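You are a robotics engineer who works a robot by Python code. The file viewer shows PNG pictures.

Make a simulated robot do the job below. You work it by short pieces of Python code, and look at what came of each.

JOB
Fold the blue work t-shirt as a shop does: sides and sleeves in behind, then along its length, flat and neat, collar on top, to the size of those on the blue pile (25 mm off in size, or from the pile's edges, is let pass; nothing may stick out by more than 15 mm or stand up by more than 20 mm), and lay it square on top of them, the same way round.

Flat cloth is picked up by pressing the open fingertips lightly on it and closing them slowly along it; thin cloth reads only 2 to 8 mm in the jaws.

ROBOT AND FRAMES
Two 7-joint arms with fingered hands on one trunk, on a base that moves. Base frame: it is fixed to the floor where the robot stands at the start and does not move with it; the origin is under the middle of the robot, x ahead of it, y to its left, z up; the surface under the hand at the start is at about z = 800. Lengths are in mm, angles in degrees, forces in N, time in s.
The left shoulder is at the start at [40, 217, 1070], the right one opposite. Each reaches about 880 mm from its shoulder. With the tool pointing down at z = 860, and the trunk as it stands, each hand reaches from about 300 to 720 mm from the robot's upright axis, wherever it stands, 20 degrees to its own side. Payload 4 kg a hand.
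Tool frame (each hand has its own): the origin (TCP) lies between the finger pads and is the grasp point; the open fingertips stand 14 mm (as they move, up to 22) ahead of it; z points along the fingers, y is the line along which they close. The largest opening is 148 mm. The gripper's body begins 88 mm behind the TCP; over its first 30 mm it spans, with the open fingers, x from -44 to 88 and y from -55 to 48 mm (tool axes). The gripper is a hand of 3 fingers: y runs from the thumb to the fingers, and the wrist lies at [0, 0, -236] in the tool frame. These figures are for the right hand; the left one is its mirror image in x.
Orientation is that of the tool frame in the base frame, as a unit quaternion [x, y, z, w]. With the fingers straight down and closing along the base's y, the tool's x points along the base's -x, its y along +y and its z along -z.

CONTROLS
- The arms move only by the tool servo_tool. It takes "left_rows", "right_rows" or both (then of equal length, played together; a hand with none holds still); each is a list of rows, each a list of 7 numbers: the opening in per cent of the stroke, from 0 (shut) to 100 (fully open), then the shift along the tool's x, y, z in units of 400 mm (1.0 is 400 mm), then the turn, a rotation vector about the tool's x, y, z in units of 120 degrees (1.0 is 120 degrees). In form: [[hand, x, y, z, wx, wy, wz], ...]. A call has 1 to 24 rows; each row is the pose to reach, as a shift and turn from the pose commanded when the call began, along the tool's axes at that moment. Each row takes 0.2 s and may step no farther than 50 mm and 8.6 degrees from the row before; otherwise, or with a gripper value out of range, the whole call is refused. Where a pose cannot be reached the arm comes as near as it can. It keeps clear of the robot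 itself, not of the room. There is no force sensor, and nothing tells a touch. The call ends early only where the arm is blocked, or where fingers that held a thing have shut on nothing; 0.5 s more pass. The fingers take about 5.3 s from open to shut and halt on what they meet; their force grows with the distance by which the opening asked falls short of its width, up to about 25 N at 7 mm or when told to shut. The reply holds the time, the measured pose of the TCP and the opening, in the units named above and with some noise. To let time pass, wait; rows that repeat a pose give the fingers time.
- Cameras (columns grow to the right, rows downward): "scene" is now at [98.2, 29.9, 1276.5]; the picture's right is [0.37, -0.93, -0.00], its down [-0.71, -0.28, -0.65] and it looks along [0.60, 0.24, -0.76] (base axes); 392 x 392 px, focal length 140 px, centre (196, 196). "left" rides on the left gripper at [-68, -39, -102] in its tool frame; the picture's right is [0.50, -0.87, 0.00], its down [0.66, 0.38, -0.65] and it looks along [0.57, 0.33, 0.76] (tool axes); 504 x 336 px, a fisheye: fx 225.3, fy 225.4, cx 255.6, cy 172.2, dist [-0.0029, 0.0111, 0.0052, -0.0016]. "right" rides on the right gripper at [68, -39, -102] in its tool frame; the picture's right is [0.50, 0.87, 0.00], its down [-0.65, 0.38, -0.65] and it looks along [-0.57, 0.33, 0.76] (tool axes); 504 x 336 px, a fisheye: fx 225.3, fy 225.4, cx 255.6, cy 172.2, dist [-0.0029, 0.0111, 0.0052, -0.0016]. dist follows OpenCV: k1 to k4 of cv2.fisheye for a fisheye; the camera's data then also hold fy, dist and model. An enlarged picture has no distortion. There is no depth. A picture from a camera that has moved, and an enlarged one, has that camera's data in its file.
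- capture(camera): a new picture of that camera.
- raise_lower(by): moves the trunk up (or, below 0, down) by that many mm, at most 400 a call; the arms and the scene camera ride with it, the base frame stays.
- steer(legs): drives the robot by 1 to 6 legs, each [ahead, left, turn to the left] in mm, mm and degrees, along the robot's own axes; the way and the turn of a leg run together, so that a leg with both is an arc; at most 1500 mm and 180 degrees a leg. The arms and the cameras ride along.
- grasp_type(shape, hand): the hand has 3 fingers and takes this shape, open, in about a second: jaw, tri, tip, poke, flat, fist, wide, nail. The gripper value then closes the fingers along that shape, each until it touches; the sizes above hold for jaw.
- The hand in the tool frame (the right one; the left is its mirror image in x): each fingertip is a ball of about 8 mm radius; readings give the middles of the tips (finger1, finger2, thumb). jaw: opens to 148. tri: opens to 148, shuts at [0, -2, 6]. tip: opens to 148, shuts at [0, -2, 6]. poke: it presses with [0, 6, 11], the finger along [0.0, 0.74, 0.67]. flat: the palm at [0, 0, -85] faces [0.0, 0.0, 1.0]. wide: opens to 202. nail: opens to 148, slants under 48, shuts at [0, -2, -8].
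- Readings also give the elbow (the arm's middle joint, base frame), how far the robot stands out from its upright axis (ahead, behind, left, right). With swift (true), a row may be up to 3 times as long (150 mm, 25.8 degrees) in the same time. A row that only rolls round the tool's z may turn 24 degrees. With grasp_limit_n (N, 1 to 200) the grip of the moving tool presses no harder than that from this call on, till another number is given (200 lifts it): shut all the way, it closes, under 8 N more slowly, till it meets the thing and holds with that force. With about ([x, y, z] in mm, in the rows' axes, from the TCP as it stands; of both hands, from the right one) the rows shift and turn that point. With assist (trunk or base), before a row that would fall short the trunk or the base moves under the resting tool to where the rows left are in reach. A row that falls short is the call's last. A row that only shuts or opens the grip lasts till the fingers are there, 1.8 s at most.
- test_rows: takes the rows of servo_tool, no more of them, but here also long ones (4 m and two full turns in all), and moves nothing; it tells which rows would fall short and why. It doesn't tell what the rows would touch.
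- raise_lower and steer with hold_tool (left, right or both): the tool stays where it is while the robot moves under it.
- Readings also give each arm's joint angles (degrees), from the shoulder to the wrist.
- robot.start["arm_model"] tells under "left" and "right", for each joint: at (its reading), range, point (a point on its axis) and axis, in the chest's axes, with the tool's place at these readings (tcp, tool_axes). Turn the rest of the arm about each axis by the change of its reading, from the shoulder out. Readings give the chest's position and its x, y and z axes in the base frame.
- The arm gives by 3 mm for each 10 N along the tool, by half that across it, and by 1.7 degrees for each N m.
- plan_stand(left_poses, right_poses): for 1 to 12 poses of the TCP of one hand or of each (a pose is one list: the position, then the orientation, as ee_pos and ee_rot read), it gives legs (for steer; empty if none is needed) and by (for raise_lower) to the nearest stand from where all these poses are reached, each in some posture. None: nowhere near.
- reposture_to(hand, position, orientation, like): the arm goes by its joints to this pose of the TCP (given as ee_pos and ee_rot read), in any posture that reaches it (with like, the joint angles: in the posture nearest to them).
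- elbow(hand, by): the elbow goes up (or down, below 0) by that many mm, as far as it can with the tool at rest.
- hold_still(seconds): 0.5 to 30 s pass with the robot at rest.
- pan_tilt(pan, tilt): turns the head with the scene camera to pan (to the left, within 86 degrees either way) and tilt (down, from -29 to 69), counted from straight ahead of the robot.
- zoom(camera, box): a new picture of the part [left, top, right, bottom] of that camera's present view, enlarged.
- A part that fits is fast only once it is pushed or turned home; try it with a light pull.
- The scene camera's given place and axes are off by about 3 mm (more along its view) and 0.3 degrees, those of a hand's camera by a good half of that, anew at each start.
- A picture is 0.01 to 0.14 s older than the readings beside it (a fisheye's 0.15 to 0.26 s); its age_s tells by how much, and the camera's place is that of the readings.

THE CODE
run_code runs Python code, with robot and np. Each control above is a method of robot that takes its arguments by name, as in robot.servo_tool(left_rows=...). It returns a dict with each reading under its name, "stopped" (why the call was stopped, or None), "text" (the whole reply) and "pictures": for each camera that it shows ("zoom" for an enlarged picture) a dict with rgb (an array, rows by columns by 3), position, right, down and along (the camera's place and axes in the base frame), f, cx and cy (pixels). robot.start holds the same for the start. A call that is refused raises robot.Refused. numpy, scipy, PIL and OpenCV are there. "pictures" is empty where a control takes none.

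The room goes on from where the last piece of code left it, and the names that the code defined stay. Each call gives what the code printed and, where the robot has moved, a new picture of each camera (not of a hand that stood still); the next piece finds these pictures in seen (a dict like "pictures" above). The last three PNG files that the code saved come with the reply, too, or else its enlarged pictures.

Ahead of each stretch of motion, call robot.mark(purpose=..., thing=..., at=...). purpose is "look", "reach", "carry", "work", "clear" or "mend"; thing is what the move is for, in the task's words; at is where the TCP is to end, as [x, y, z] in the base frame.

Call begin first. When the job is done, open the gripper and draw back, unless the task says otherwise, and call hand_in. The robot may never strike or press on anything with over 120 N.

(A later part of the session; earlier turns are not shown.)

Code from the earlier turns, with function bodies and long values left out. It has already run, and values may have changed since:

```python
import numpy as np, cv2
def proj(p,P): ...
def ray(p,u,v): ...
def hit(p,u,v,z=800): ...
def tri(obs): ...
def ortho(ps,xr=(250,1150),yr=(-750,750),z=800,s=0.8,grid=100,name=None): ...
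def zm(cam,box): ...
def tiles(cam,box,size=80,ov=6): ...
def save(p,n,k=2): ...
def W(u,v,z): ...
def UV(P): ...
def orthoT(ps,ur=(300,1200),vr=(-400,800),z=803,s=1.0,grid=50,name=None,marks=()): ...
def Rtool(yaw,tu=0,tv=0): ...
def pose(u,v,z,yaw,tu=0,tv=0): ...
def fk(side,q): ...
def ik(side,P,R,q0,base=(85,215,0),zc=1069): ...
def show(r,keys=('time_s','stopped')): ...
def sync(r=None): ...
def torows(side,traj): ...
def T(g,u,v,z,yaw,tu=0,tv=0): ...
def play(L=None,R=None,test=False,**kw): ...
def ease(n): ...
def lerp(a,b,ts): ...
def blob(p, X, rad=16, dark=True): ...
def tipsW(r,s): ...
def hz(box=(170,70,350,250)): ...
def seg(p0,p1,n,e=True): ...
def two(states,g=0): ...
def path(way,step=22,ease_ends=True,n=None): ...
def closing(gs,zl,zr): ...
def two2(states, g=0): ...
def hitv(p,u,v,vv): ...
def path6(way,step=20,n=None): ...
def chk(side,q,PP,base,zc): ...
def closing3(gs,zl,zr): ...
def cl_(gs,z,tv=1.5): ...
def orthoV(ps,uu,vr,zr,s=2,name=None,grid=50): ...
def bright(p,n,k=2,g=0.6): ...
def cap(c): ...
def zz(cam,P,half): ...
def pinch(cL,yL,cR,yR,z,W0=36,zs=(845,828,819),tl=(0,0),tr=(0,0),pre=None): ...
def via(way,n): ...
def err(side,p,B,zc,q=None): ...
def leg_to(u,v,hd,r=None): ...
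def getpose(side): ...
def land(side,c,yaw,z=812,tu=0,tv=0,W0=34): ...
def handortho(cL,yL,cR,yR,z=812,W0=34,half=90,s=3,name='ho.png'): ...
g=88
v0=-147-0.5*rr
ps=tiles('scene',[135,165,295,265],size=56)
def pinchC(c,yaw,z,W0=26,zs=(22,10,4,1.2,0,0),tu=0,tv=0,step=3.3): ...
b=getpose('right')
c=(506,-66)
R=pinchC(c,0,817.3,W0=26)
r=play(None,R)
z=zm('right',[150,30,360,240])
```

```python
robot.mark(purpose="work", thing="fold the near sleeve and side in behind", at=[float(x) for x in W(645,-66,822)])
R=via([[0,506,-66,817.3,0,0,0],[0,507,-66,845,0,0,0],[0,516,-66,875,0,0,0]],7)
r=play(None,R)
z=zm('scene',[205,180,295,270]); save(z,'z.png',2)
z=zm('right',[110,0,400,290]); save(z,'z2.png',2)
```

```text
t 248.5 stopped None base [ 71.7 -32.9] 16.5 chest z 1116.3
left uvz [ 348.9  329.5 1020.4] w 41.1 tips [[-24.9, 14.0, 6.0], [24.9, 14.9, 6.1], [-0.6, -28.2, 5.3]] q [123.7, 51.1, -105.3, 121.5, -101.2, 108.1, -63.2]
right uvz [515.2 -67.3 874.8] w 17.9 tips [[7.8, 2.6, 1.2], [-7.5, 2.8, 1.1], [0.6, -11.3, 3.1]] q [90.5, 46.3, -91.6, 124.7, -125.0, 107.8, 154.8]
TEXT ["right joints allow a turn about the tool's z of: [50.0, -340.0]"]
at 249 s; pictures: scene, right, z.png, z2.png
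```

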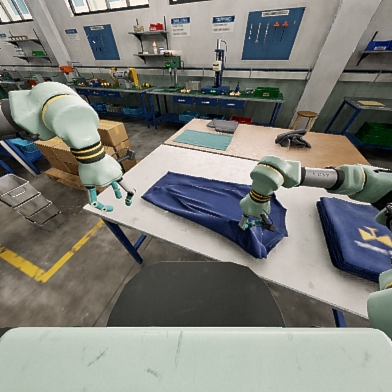

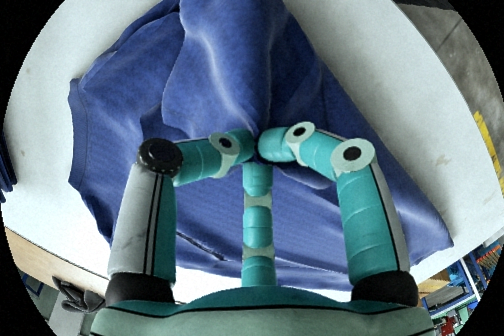

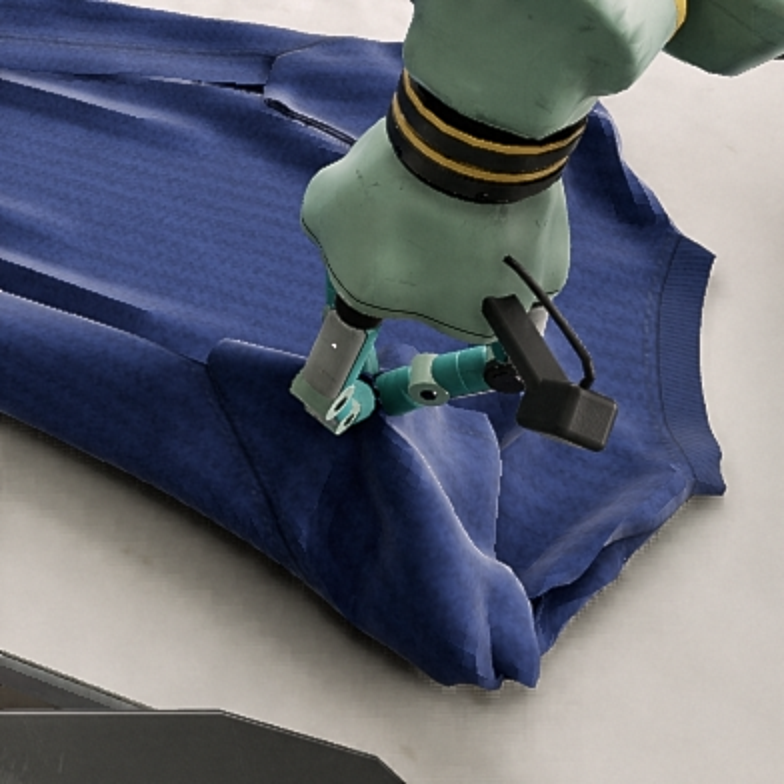

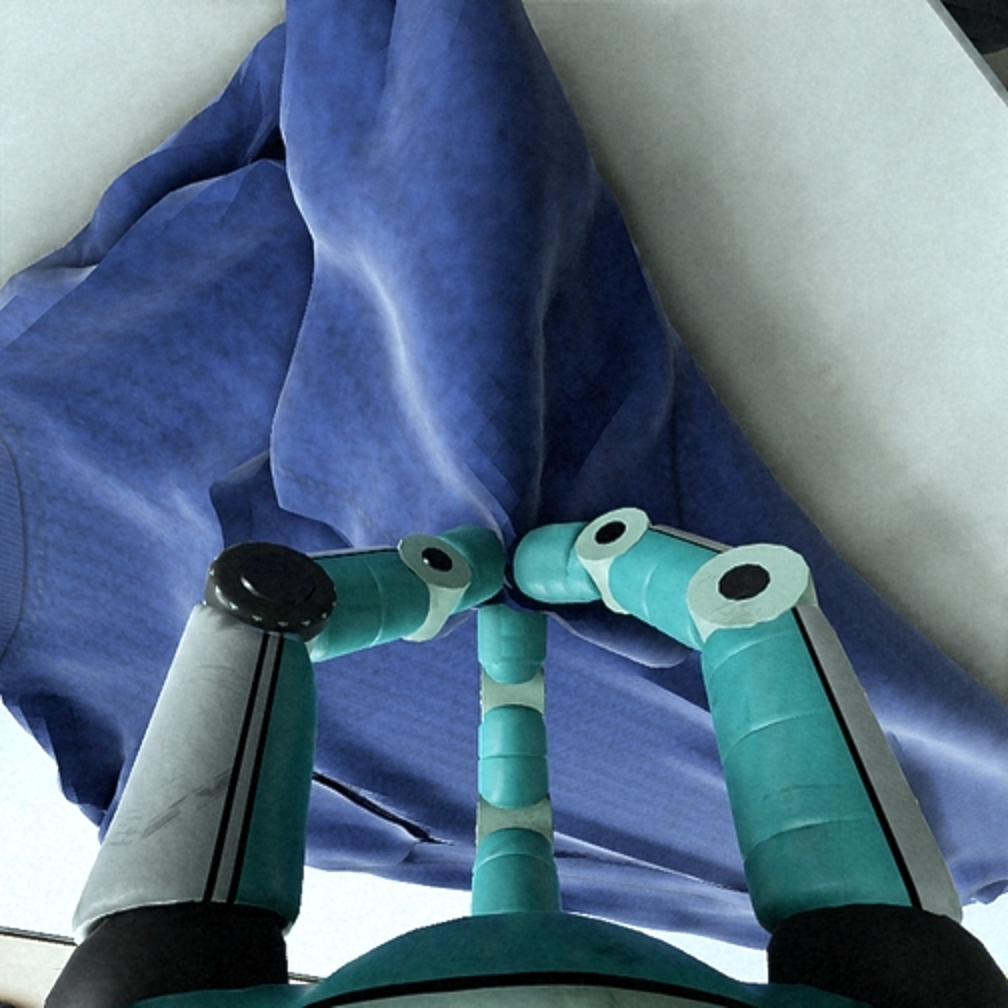

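```python
R=via([[0,516,-66,875,0,0,0],[0,545,-68,912,0,0,0],[0,590,-70,893,0,0,0],[0,628,-72,845,0,0,0]],11)
r=play(None,R)
ps=tiles('scene',[135,165,295,265],size=56)
orthoT(ps,ur=(350,920),vr=(-300,550),z=808,s=1.4,name='o.png')
z=zm('scene',[205,170,295,260]); save(z,'z.png',2)
```

```text
t 251.4 stopped None base [ 71.7 -32.9] 16.5 chest z 1115.0
left uvz [ 349.   329.4 1020.4] w 41.1 tips [[-24.9, 14.0, 6.0], [24.9, 14.9, 6.1], [-0.6, -28.2, 5.3]] q [123.9, 51.1, -105.3, 121.5, -101.1, 108.2, -63.3]
right uvz [627.3 -73.1 844.4] w 17.9 tips [[7.8, 2.6, 1.2], [-7.5, 2.8, 1.1], [0.6, -11.3, 3.1]] q [89.8, 44.4, -95.7, 100.2, -122.8, 101.5, 135.2]
TEXT ["right joints allow a turn about the tool's z of: [60.0, -310.0]"]
at 252 s; pictures: scene, right, o.png, z.png
```

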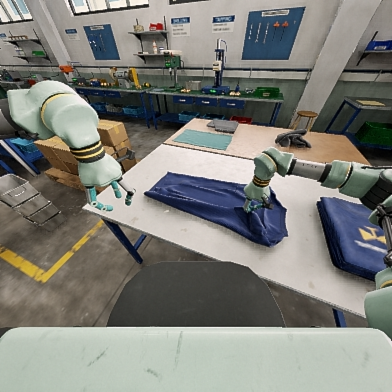

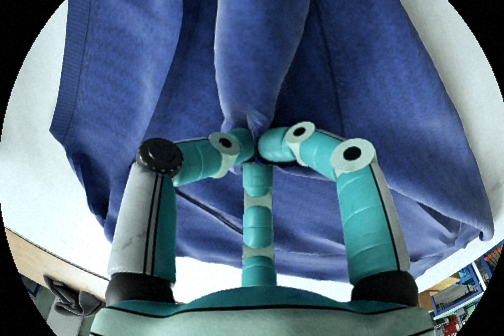

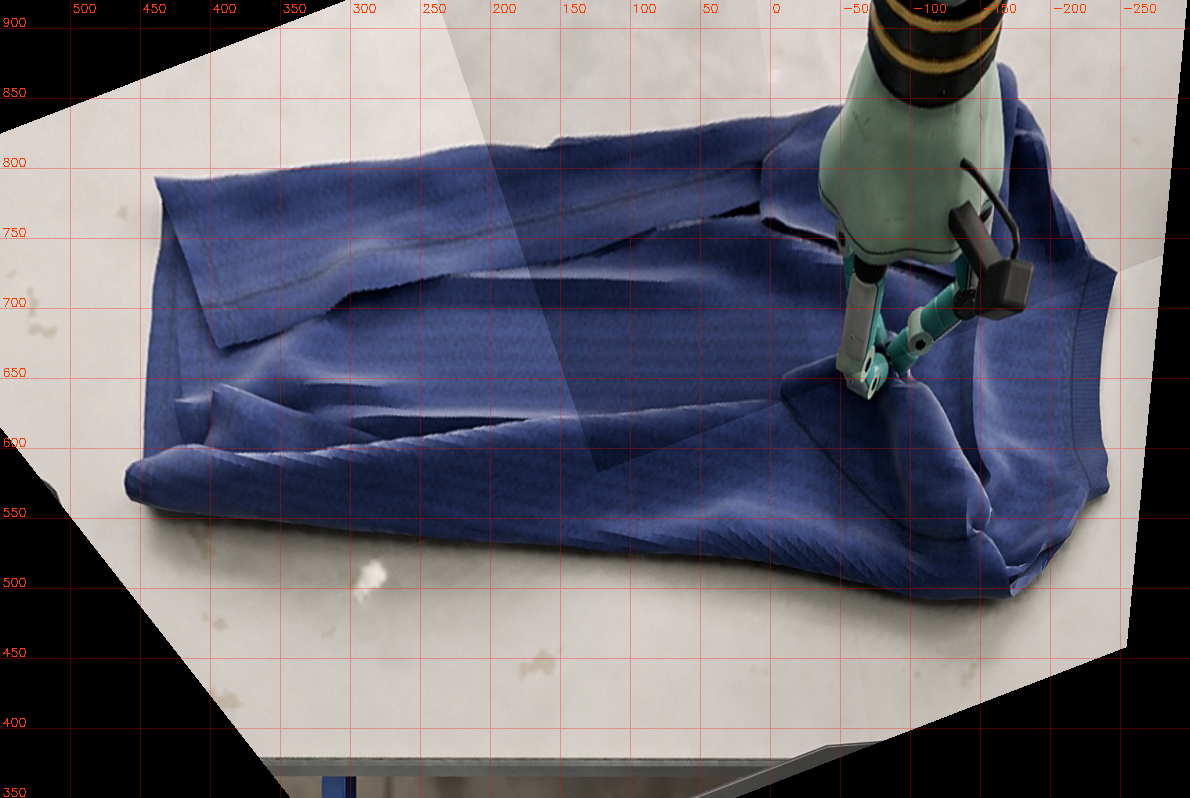

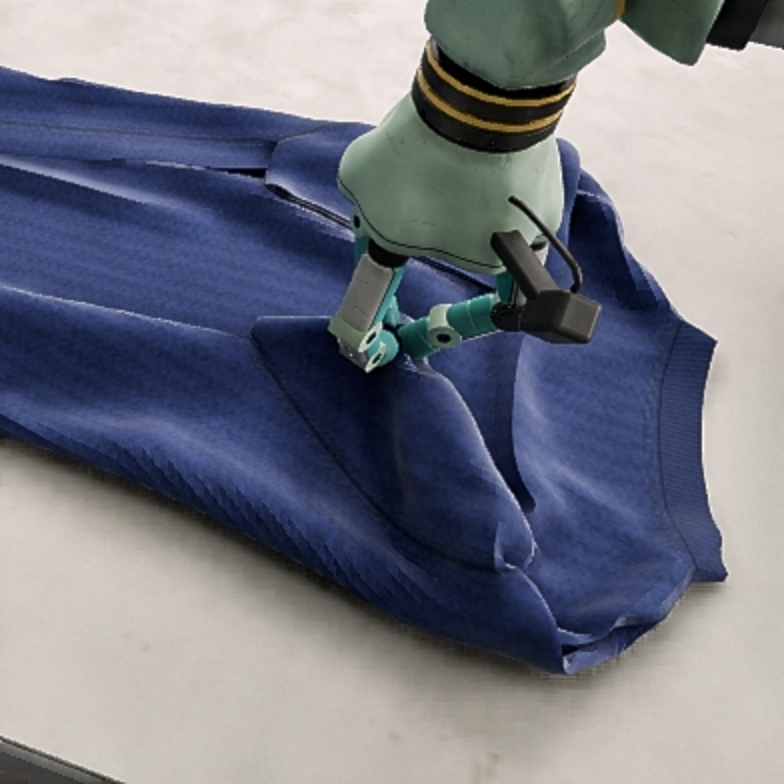

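```python
R=via([[0,628,-72,845,0,0,0],[0,634,-60,832,8,0,0],[0,637,-50,822,15,0,0]],6)
R+=[T(g,637,-50,821,15) for g in (8,12,16,20,24,26,26)]
R+=via([[26,637,-50,821,15,0,0],[26,638,-50,860,14,0,0],[26,690,-60,890,8,1,0],[26,772,-70,868,0,3,0]],11)
r=play(None,R,test=True)
if 'every row' in r['text']:
    r=play(None,R)
    ps=tiles('scene',[135,165,295,265],size=56)
    orthoT(ps,ur=(350,920),vr=(-300,550),z=808,s=1.4,name='o.png')
    handortho(None,0,(772,-70),0,z=812,W0=26,half=120)
```

```text
every row is in reach
right fingertips at the last pose, as now bent (base frame): [[756.0, -131.0, 866.0], [772.0, -132.0, 868.0], [763.0, -144.0, 865.0]]
t 257.7 stopped None base [ 71.7 -32.9] 16.5 chest z 1115.0
left uvz [ 348.9  329.5 1020.4] w 41.1 tips [[-24.9, 14.0, 6.0], [24.9, 14.9, 6.1], [-0.6, -28.2, 5.3]] q [124.0, 51.1, -105.2, 121.6, -101.1, 108.3, -63.3]
right uvz [772.3 -70.8 867.4] w 38.0 tips [[24.6, 14.3, 6.2], [-23.1, 12.0, 6.8], [0.0, -26.6, 6.3]] q [92.3, 32.0, -97.4, 59.3, -118.4, 100.5, 107.2]
TEXT ["right joints allow a turn about the tool's z of: [70.0, -280.0]"]
at 258 s; pictures: scene, right, o.png, ho.png
```

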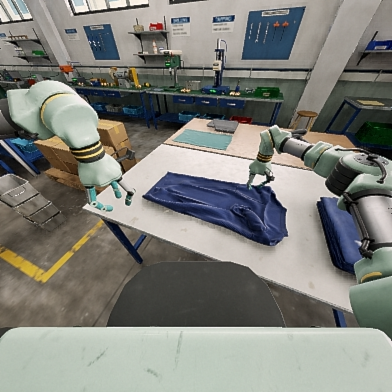

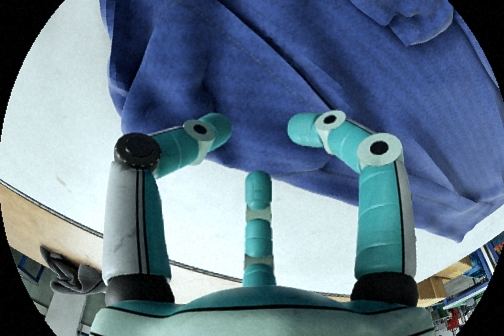

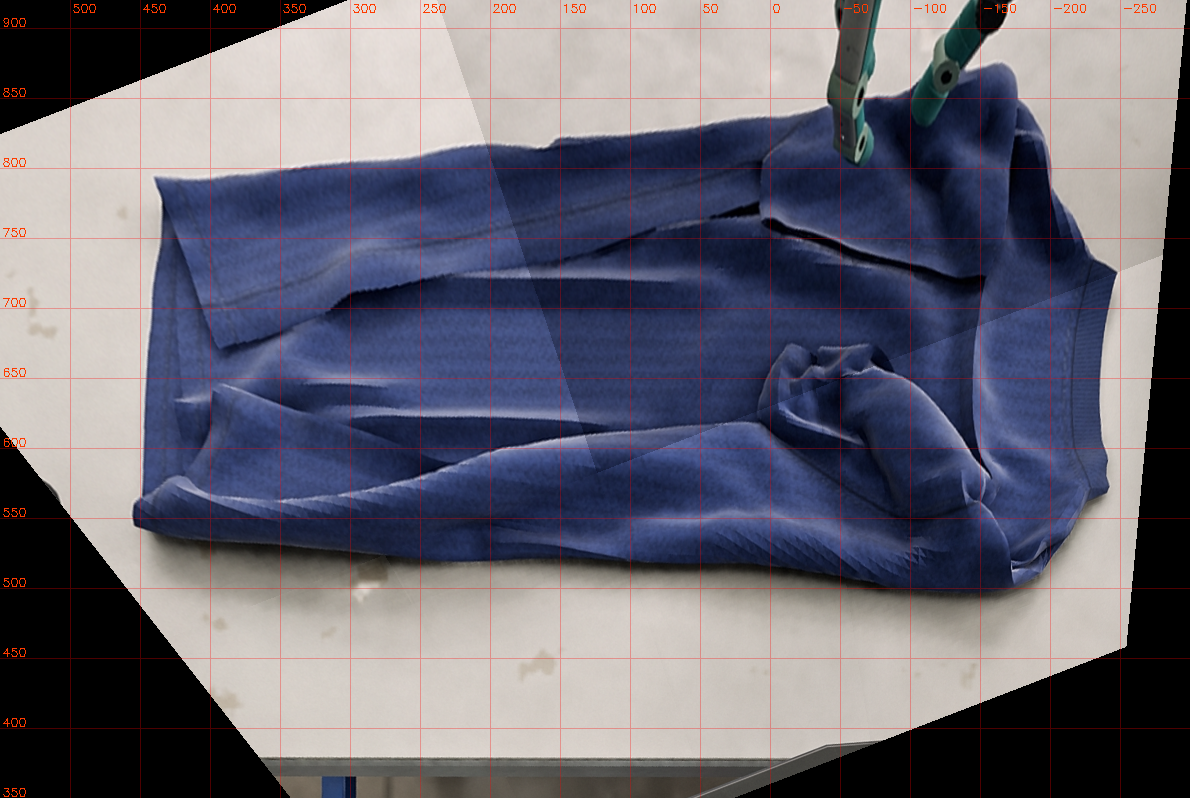

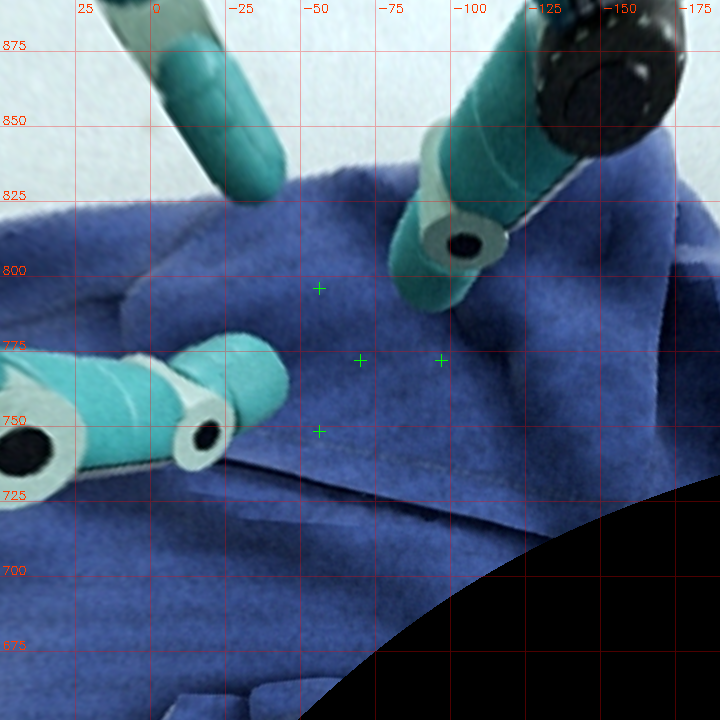

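```python
z=zm('scene',[222,190,282,250]); save(z,'z.png',2)
z1=zm('right',[340,0,470,110]); save(z1,'z2.png',2)
z2=zm('scene',[135,165,215,245]); save(z2,'z3.png',2)
```

```text
at 258 s; pictures: z.png, z2.png, z3.png
```

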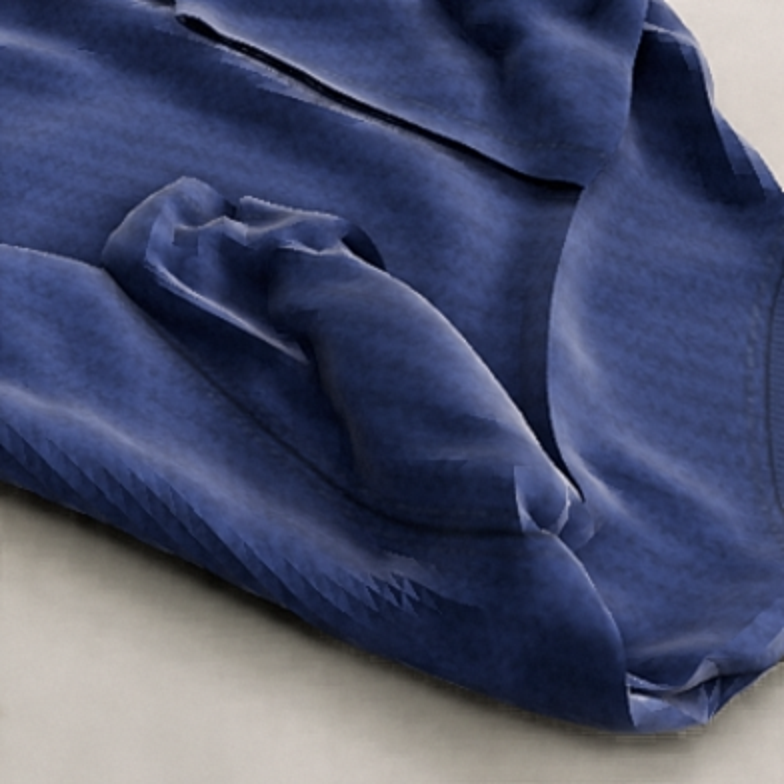

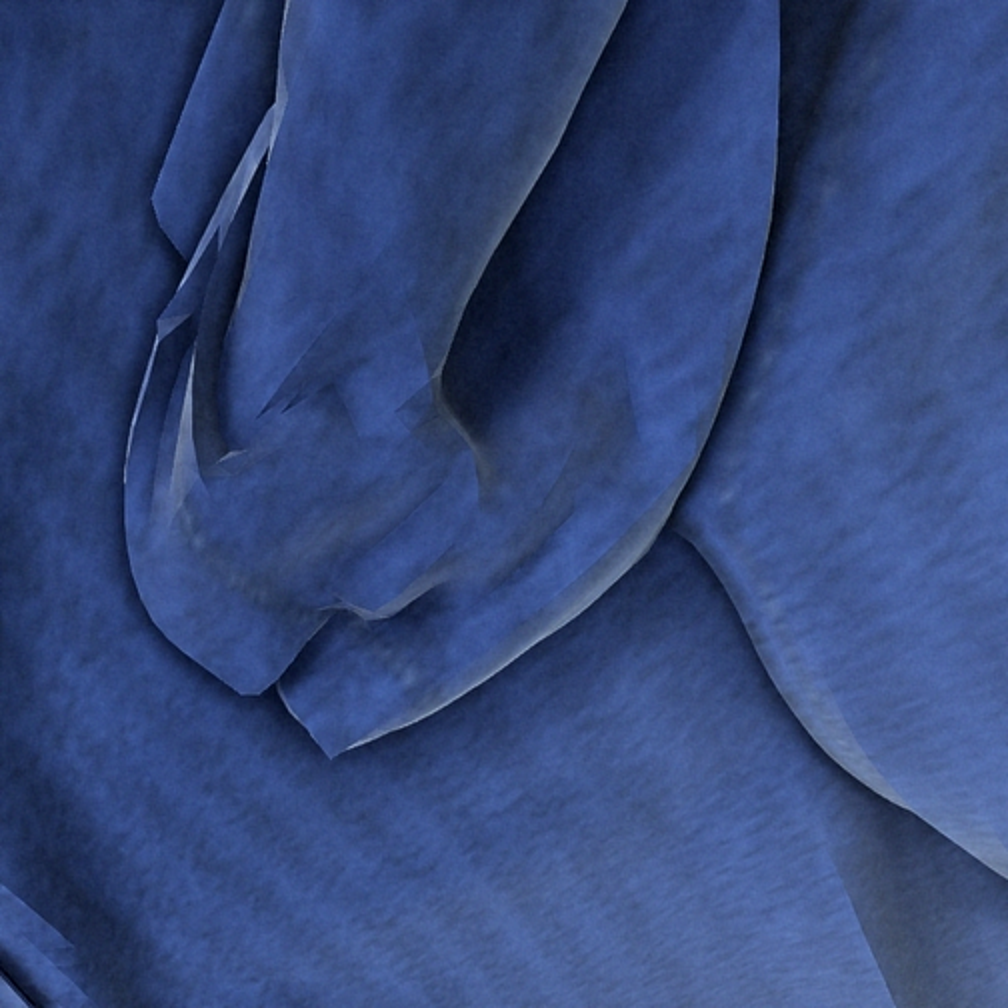

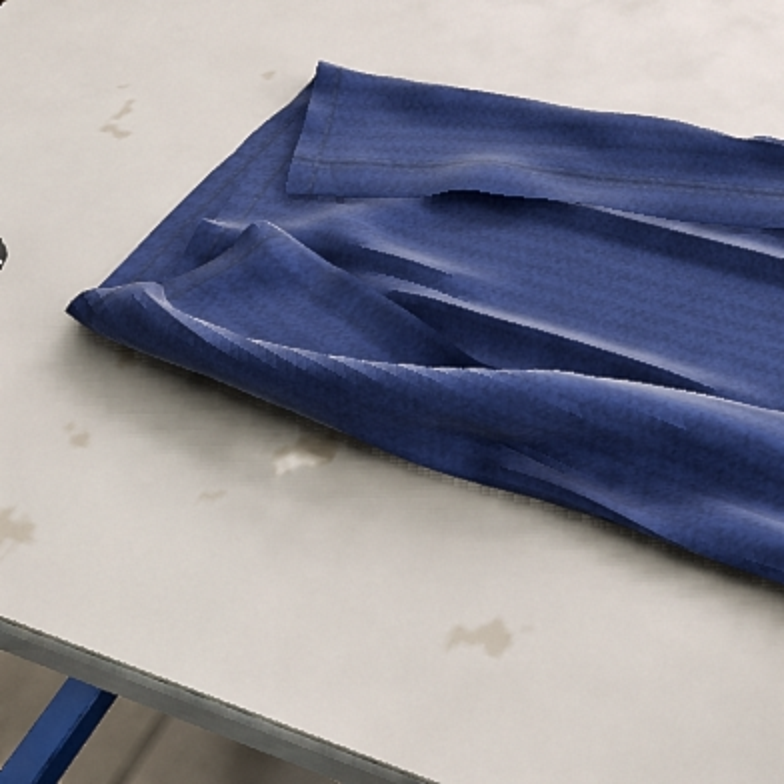

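```python
def px(p,x,y,S): k=p['rgb'].shape[1]/S; return (p,x*k,y*k)
for nm,a,b in (('corner1',(188,178),(332,758)),('corner2',(243,197),(248,695)),('armpit',(103,266),(680,520)),('notch',(236,216),(335,605))):
    res=tri([px(z,*a,784),px(z1,*b,1008)])
    print(nm,res)
zA=zm('right',[250,0,470,130]); 
orthoT([cap('right'),zA,z1],ur=(560,760),vr=(-160,60),z=815,s=4,grid=25,name='o.png')
orthoT([z],ur=(500,760),vr=(-200,60),z=815,s=3,grid=25,name='o2.png')
```

```text
corner1 (array([659.3, -68. , 819.1]), [array([0.5, 0.6]), array([0.3, 1.3])])
corner2 (array([659.4, -89.7, 814.3]), [array([1.5, 1.5]), array([1.1, 3.7])])
armpit (array([611.1, -43.3, 815.3]), [array([1.1, 1.3]), array([0.2, 3.6])])
notch (array([644.8, -87.9, 818.5]), [array([2.3, 2.2]), array([1.6, 6.4])])
at 258 s; pictures: o.png, o2.png
```

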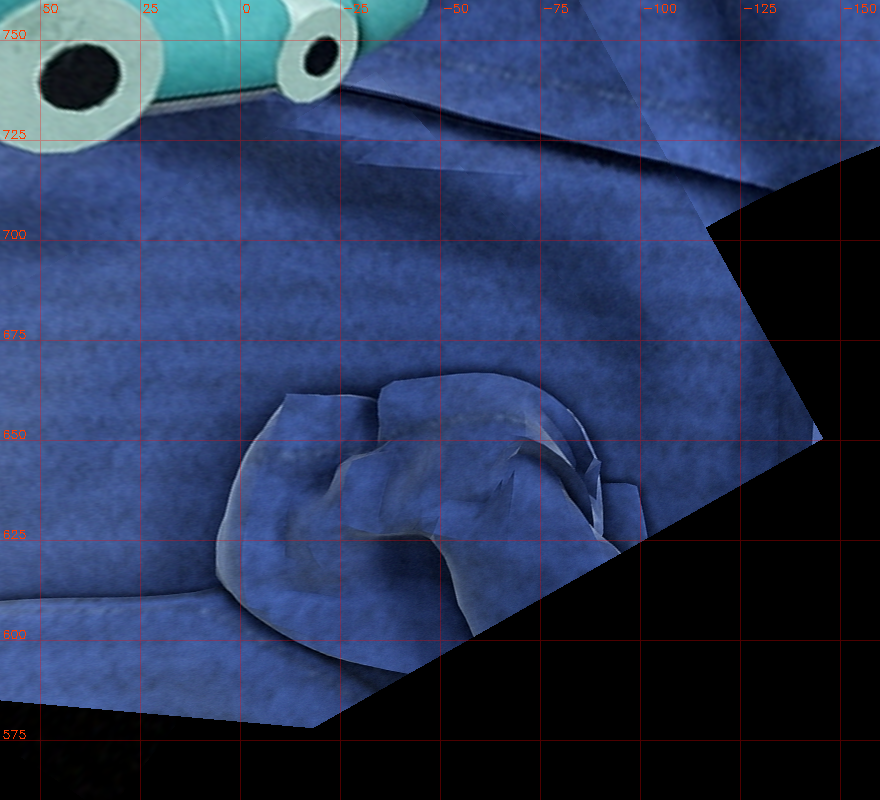

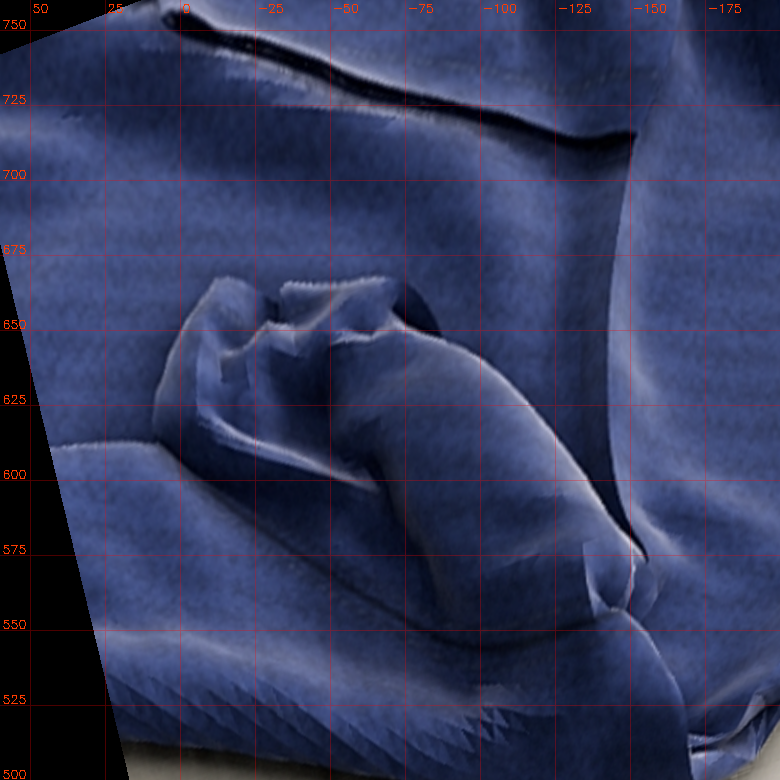

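```python
robot.mark(purpose="reach", thing="far sleeve of the blue work t-shirt", at=[float(x) for x in W(753,-116,818)])
c=(753,-116); b=getpose('right')
R=via([[26]+b,[26,757,-106,855,0,2,0],[26,c[0],c[1],843,0,0,0]],4)+pinchC(c,0,818,W0=26,zs=(14,6,2,0,0))
r=play(None,R,test=True)
if 'every row' in r['text']:
    r=play(None,R)
    robot.mark(purpose="work", thing="fold the far sleeve and side in behind", at=[float(x) for x in W(655,-116,824)])
    R=via([[0,c[0],c[1],818,0,0,0],[0,c[0]-2,c[1],840,0,0,0],[0,c[0]-14,c[1],858,0,0,0]],6)
    r=play(None,R)
    z=zm('scene',[225,160,295,230]); save(z,'z.png',2)
    z=zm('right',[110,0,400,290]); save(z,'z2.png',2)
```

```text
every row is in reach
right fingertips at the last pose, as now bent (base frame): [[718.0, -162.0, 812.0], [765.0, -167.0, 812.0], [738.0, -205.0, 812.0]]
t 261.8 stopped None base [ 71.7 -32.9] 16.5 chest z 1115.0
left uvz [ 349.   329.3 1020.4] w 41.1 tips [[-24.9, 14.0, 6.0], [24.9, 14.9, 6.1], [-0.6, -28.2, 5.3]] q [123.9, 51.1, -105.3, 121.5, -101.1, 108.2, -63.3]
right uvz [ 753.  -116.9  818. ] w 16.6 tips [[8.4, 3.9, 2.3], [-7.4, 3.4, 2.8], [0.5, -9.9, 2.1]] q [87.4, 38.7, -97.0, 65.3, -118.0, 97.1, 108.1]
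TEXT ["right joints allow a turn about the tool's z of: [70.0, -280.0]"]
t 263.6 stopped None base [ 71.7 -32.9] 16.5 chest z 1115.0
left uvz [ 349.   329.3 1020.4] w 41.1 tips [[-24.9, 14.0, 6.0], [24.9, 14.9, 6.1], [-0.6, -28.2, 5.3]] q [123.9, 51.1, -105.3, 121.5, -101.1, 108.2, -63.3]
right uvz [ 738.4 -117.   857.9] w 16.6 tips [[8.4, 3.9, 2.3], [-7.4, 3.4, 2.8], [0.5, -9.9, 2.1]] q [91.9, 41.2, -97.5, 71.9, -118.4, 101.5, 110.1]
TEXT ["right joints allow a turn about the tool's z of: [80.0, -280.0]"]
at 264 s; pictures: scene, right, z.png, z2.png
```

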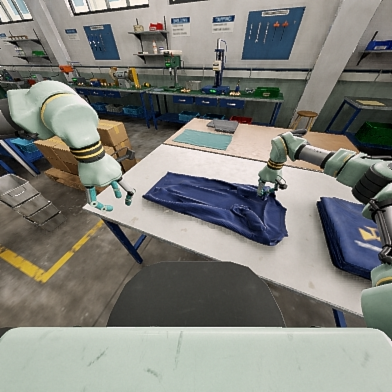

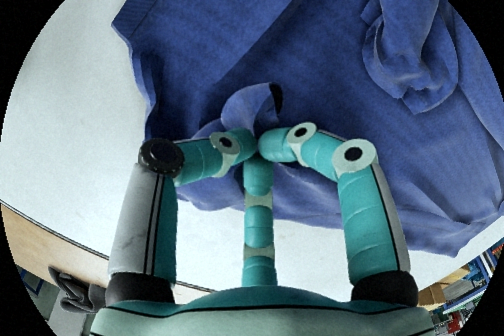

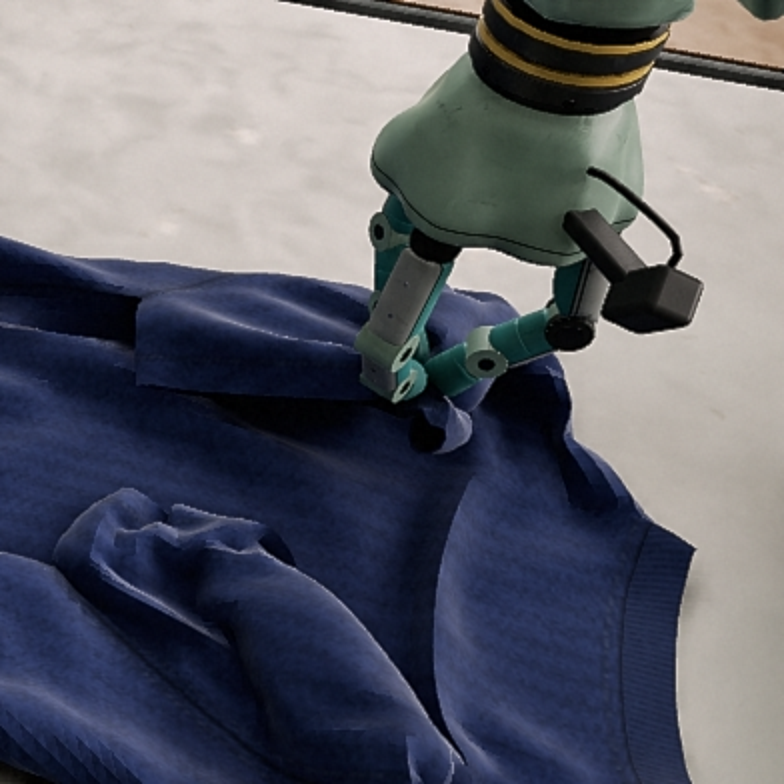

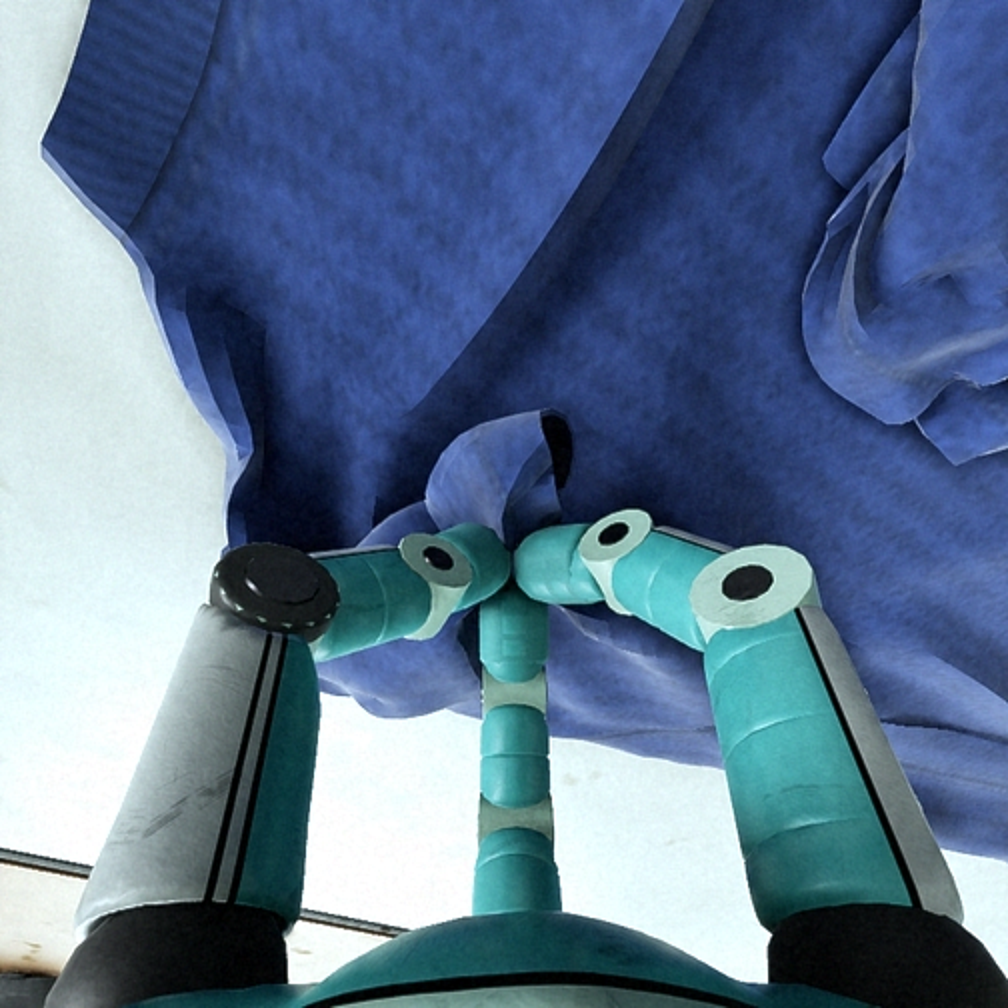

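```python
R=via([[0,739,-116,858,0,0,0],[0,705,-118,872,0,0,0],[0,660,-120,848,0,0,0]],8)
r=play(None,R)
ps=tiles('scene',[135,165,295,265],size=56)
orthoT(ps,ur=(400,920),vr=(-300,550),z=812,s=1.4,name='o.png')
z=zm('scene',[205,165,295,255]); save(z,'z.png',2)
orthoT(cap('right'),ur=(560,900),vr=(-300,150),z=812,s=2,grid=25,name='o2.png')
```

```text
t 265.7 stopped None base [ 71.7 -32.9] 16.5 chest z 1115.0
left uvz [ 349.1  329.2 1020.4] w 41.1 tips [[-24.9, 14.0, 6.0], [24.9, 14.9, 6.1], [-0.6, -28.2, 5.3]] q [123.9, 51.1, -105.3, 121.5, -101.1, 108.2, -63.4]
right uvz [ 659.8 -120.7  847.8] w 16.6 tips [[8.4, 3.9, 2.3], [-7.4, 3.4, 2.8], [0.5, -9.9, 2.1]] q [90.3, 49.3, -96.0, 95.5, -122.1, 101.3, 125.9]
TEXT ["right joints allow a turn about the tool's z of: [70.0, -300.0]"]
at 266 s; pictures: scene, right, o.png, z.png, o2.png
```

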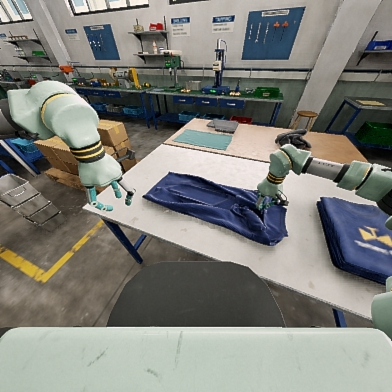

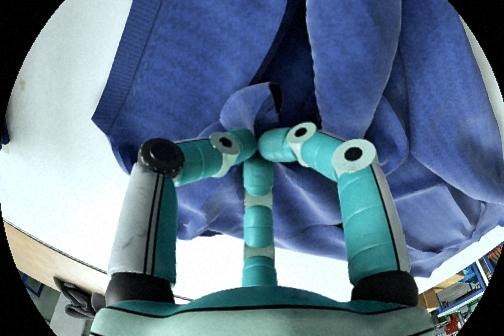

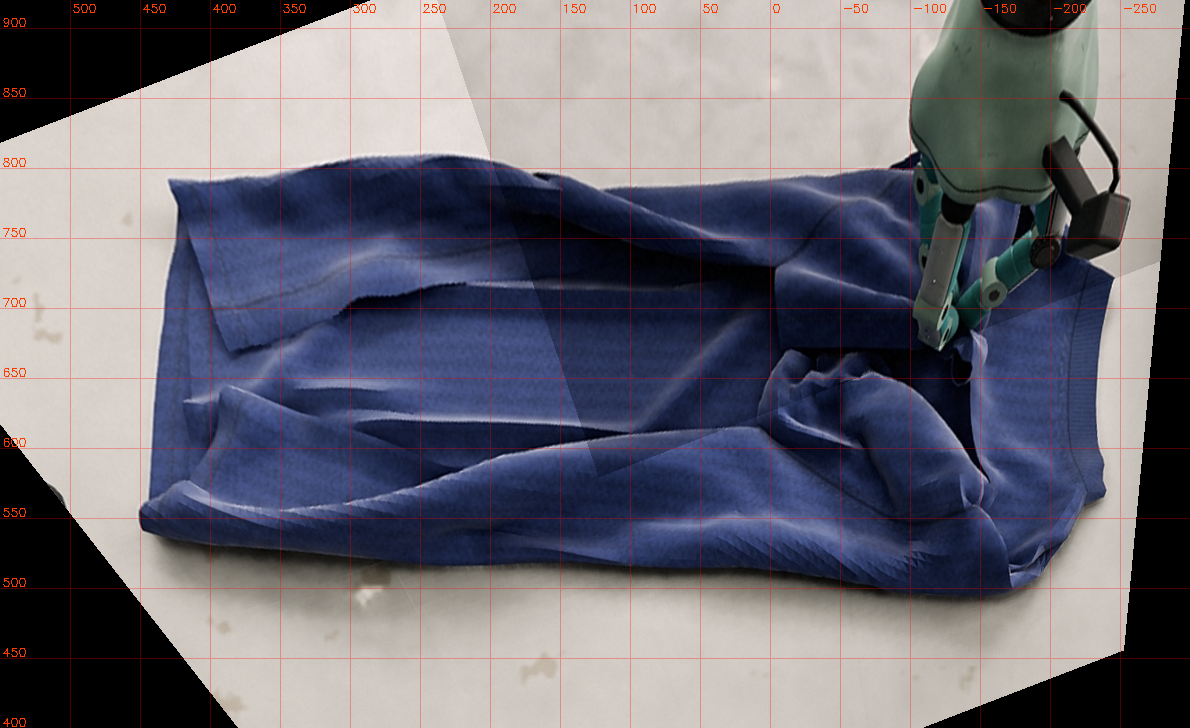

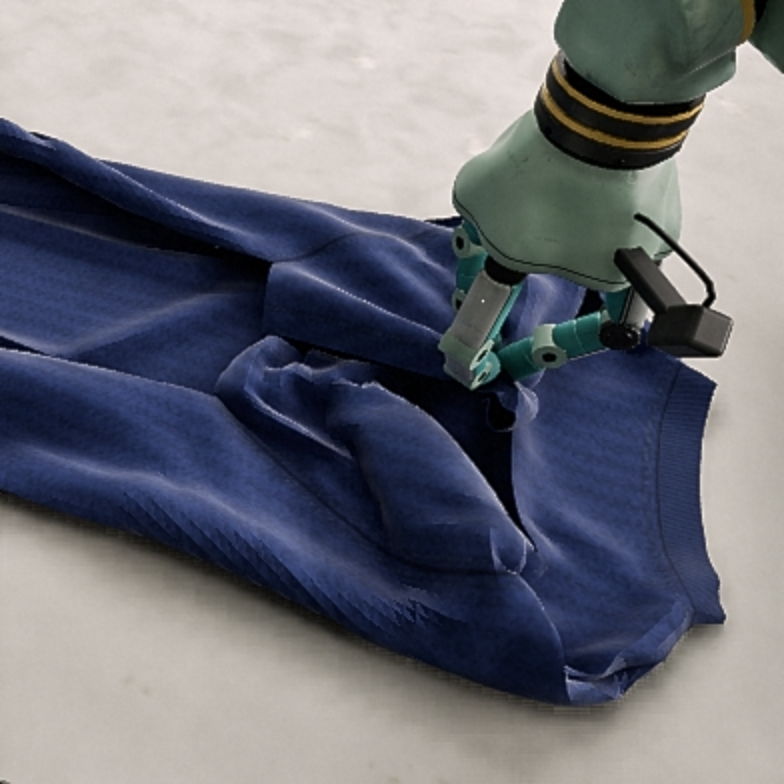

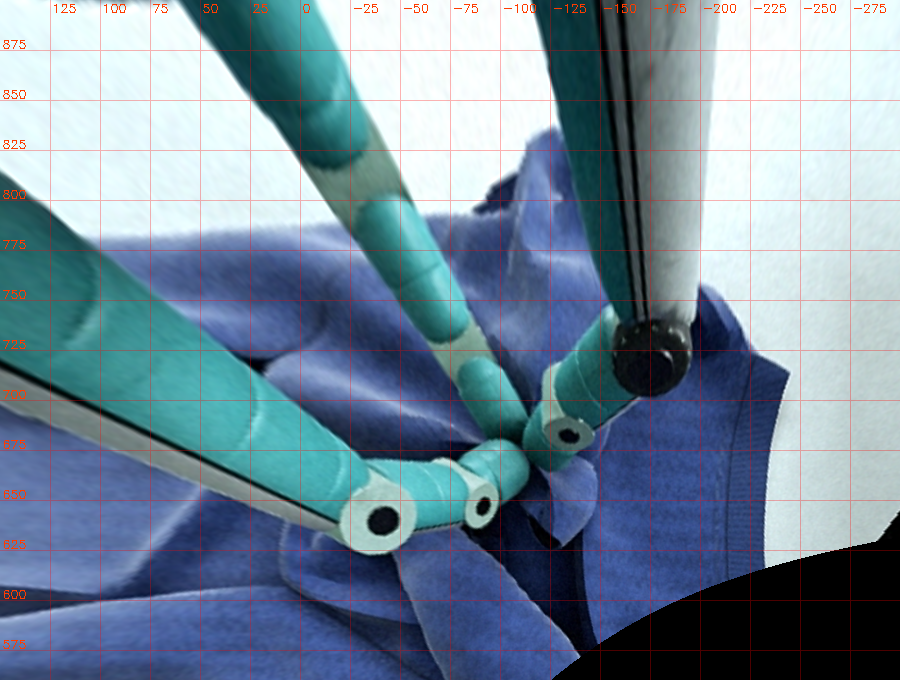

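```python
R=via([[0,660,-120,848,0,0,0],[0,654,-106,838,-5,0,0],[0,650,-96,826,-10,0,0]],6)
r=play(None,R)
ps=tiles('scene',[135,165,295,265],size=56)
orthoT(ps,ur=(400,920),vr=(-300,550),z=812,s=1.4,name='o.png')
z=zm('scene',[175,150,295,270]); save(z,'z.png',2)
orthoT(cap('right'),ur=(560,900),vr=(-300,150),z=812,s=2,grid=25,name='o2.png')
```

```text
t 267.4 stopped None base [ 71.7 -32.9] 16.5 chest z 1116.1
left uvz [ 349.   329.3 1020.4] w 41.1 tips [[-24.9, 14.0, 6.0], [24.9, 14.9, 6.1], [-0.6, -28.2, 5.3]] q [123.8, 51.1, -105.3, 121.6, -101.2, 108.1, -63.2]
right uvz [649.6 -97.5 825.3] w 16.6 tips [[8.4, 3.9, 2.3], [-7.4, 3.4, 2.8], [0.5, -9.9, 2.1]] q [87.1, 46.4, -95.4, 95.8, -123.5, 99.6, 139.9]
TEXT ["right joints allow a turn about the tool's z of: [60.0, -320.0]"]
at 267 s; pictures: scene, right, o.png, z.png, o2.png
```

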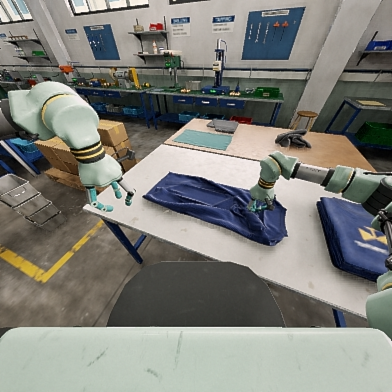

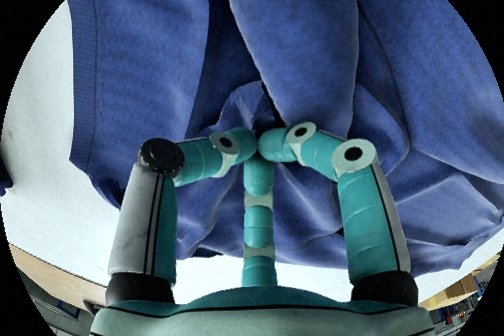

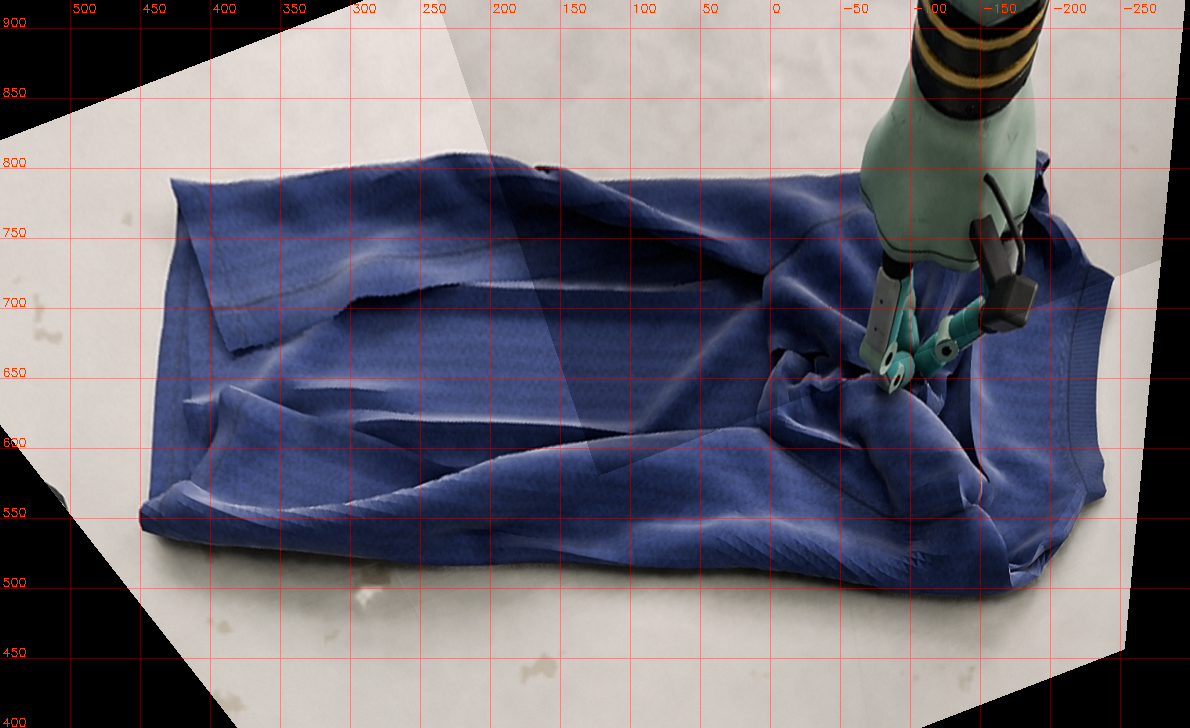

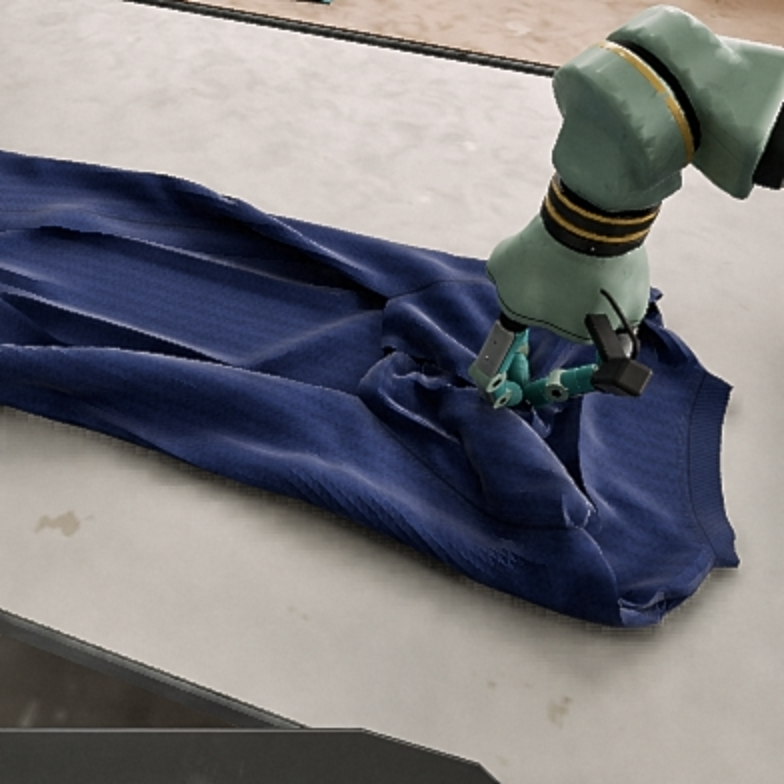

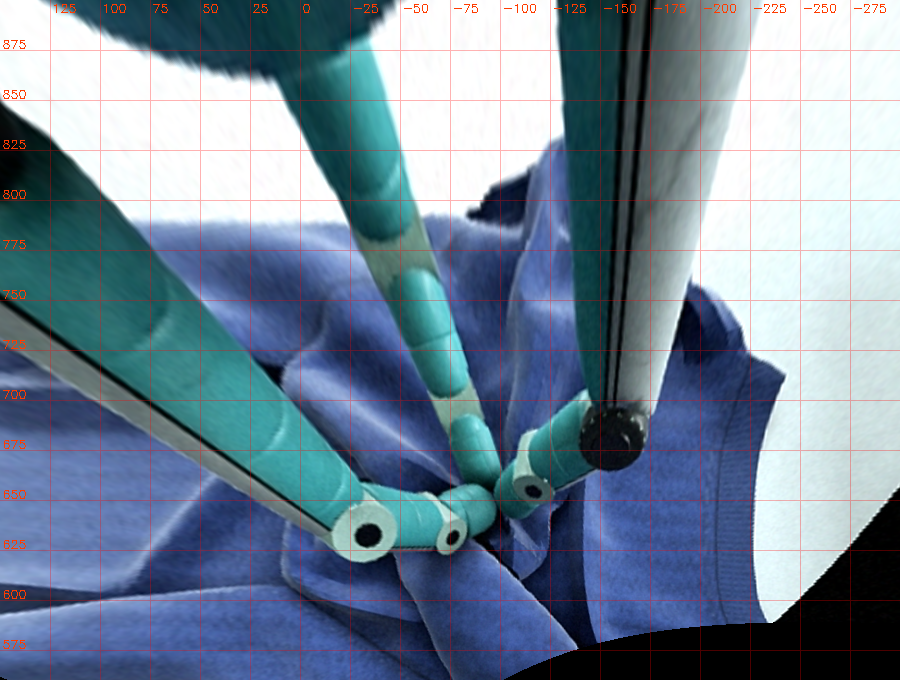

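```python
robot.mark(purpose="clear", thing="far sleeve of the blue work t-shirt", at=[float(x) for x in W(770,-230,960)])
R=[T(g,650,-96,826,-10) for g in (8,12,16,20,24,26,26)]
R+=via([[26,650,-96,826,-10,0,0],[26,652,-97,868,-9,0,0],[26,700,-150,930,-4,2,0],[26,775,-225,950,0,6,0]],11)
r=play(None,R)
ps=tiles('scene',[135,165,295,265],size=56)
orthoT(ps,ur=(400,920),vr=(-300,550),z=812,s=1.4,name='o.png')
z=zm('scene',[225,165,295,235]); save(z,'z.png',2)
z1=zm('right',[250,0,470,220]); save(z1,'z2.png',2)
```

```text
t 272.4 stopped None base [ 71.7 -32.9] 16.5 chest z 1116.1
left uvz [ 349.1  328.8 1020.6] w 41.1 tips [[-24.9, 14.0, 6.0], [24.9, 14.9, 6.1], [-0.6, -28.2, 5.3]] q [123.8, 51.1, -105.3, 121.6, -101.2, 108.1, -63.2]
right uvz [ 775.1 -226.6  949.6] w 37.7 tips [[22.8, 13.2, 6.5], [-24.5, 13.6, 6.3], [-0.3, -27.3, 6.0]] q [103.1, 51.1, -100.2, 69.1, -119.9, 106.6, 94.8]
TEXT ["right joints allow a turn about the tool's z of: [80.0, -270.0]"]
at 272 s; pictures: scene, right, o.png, z.png, z2.png
```

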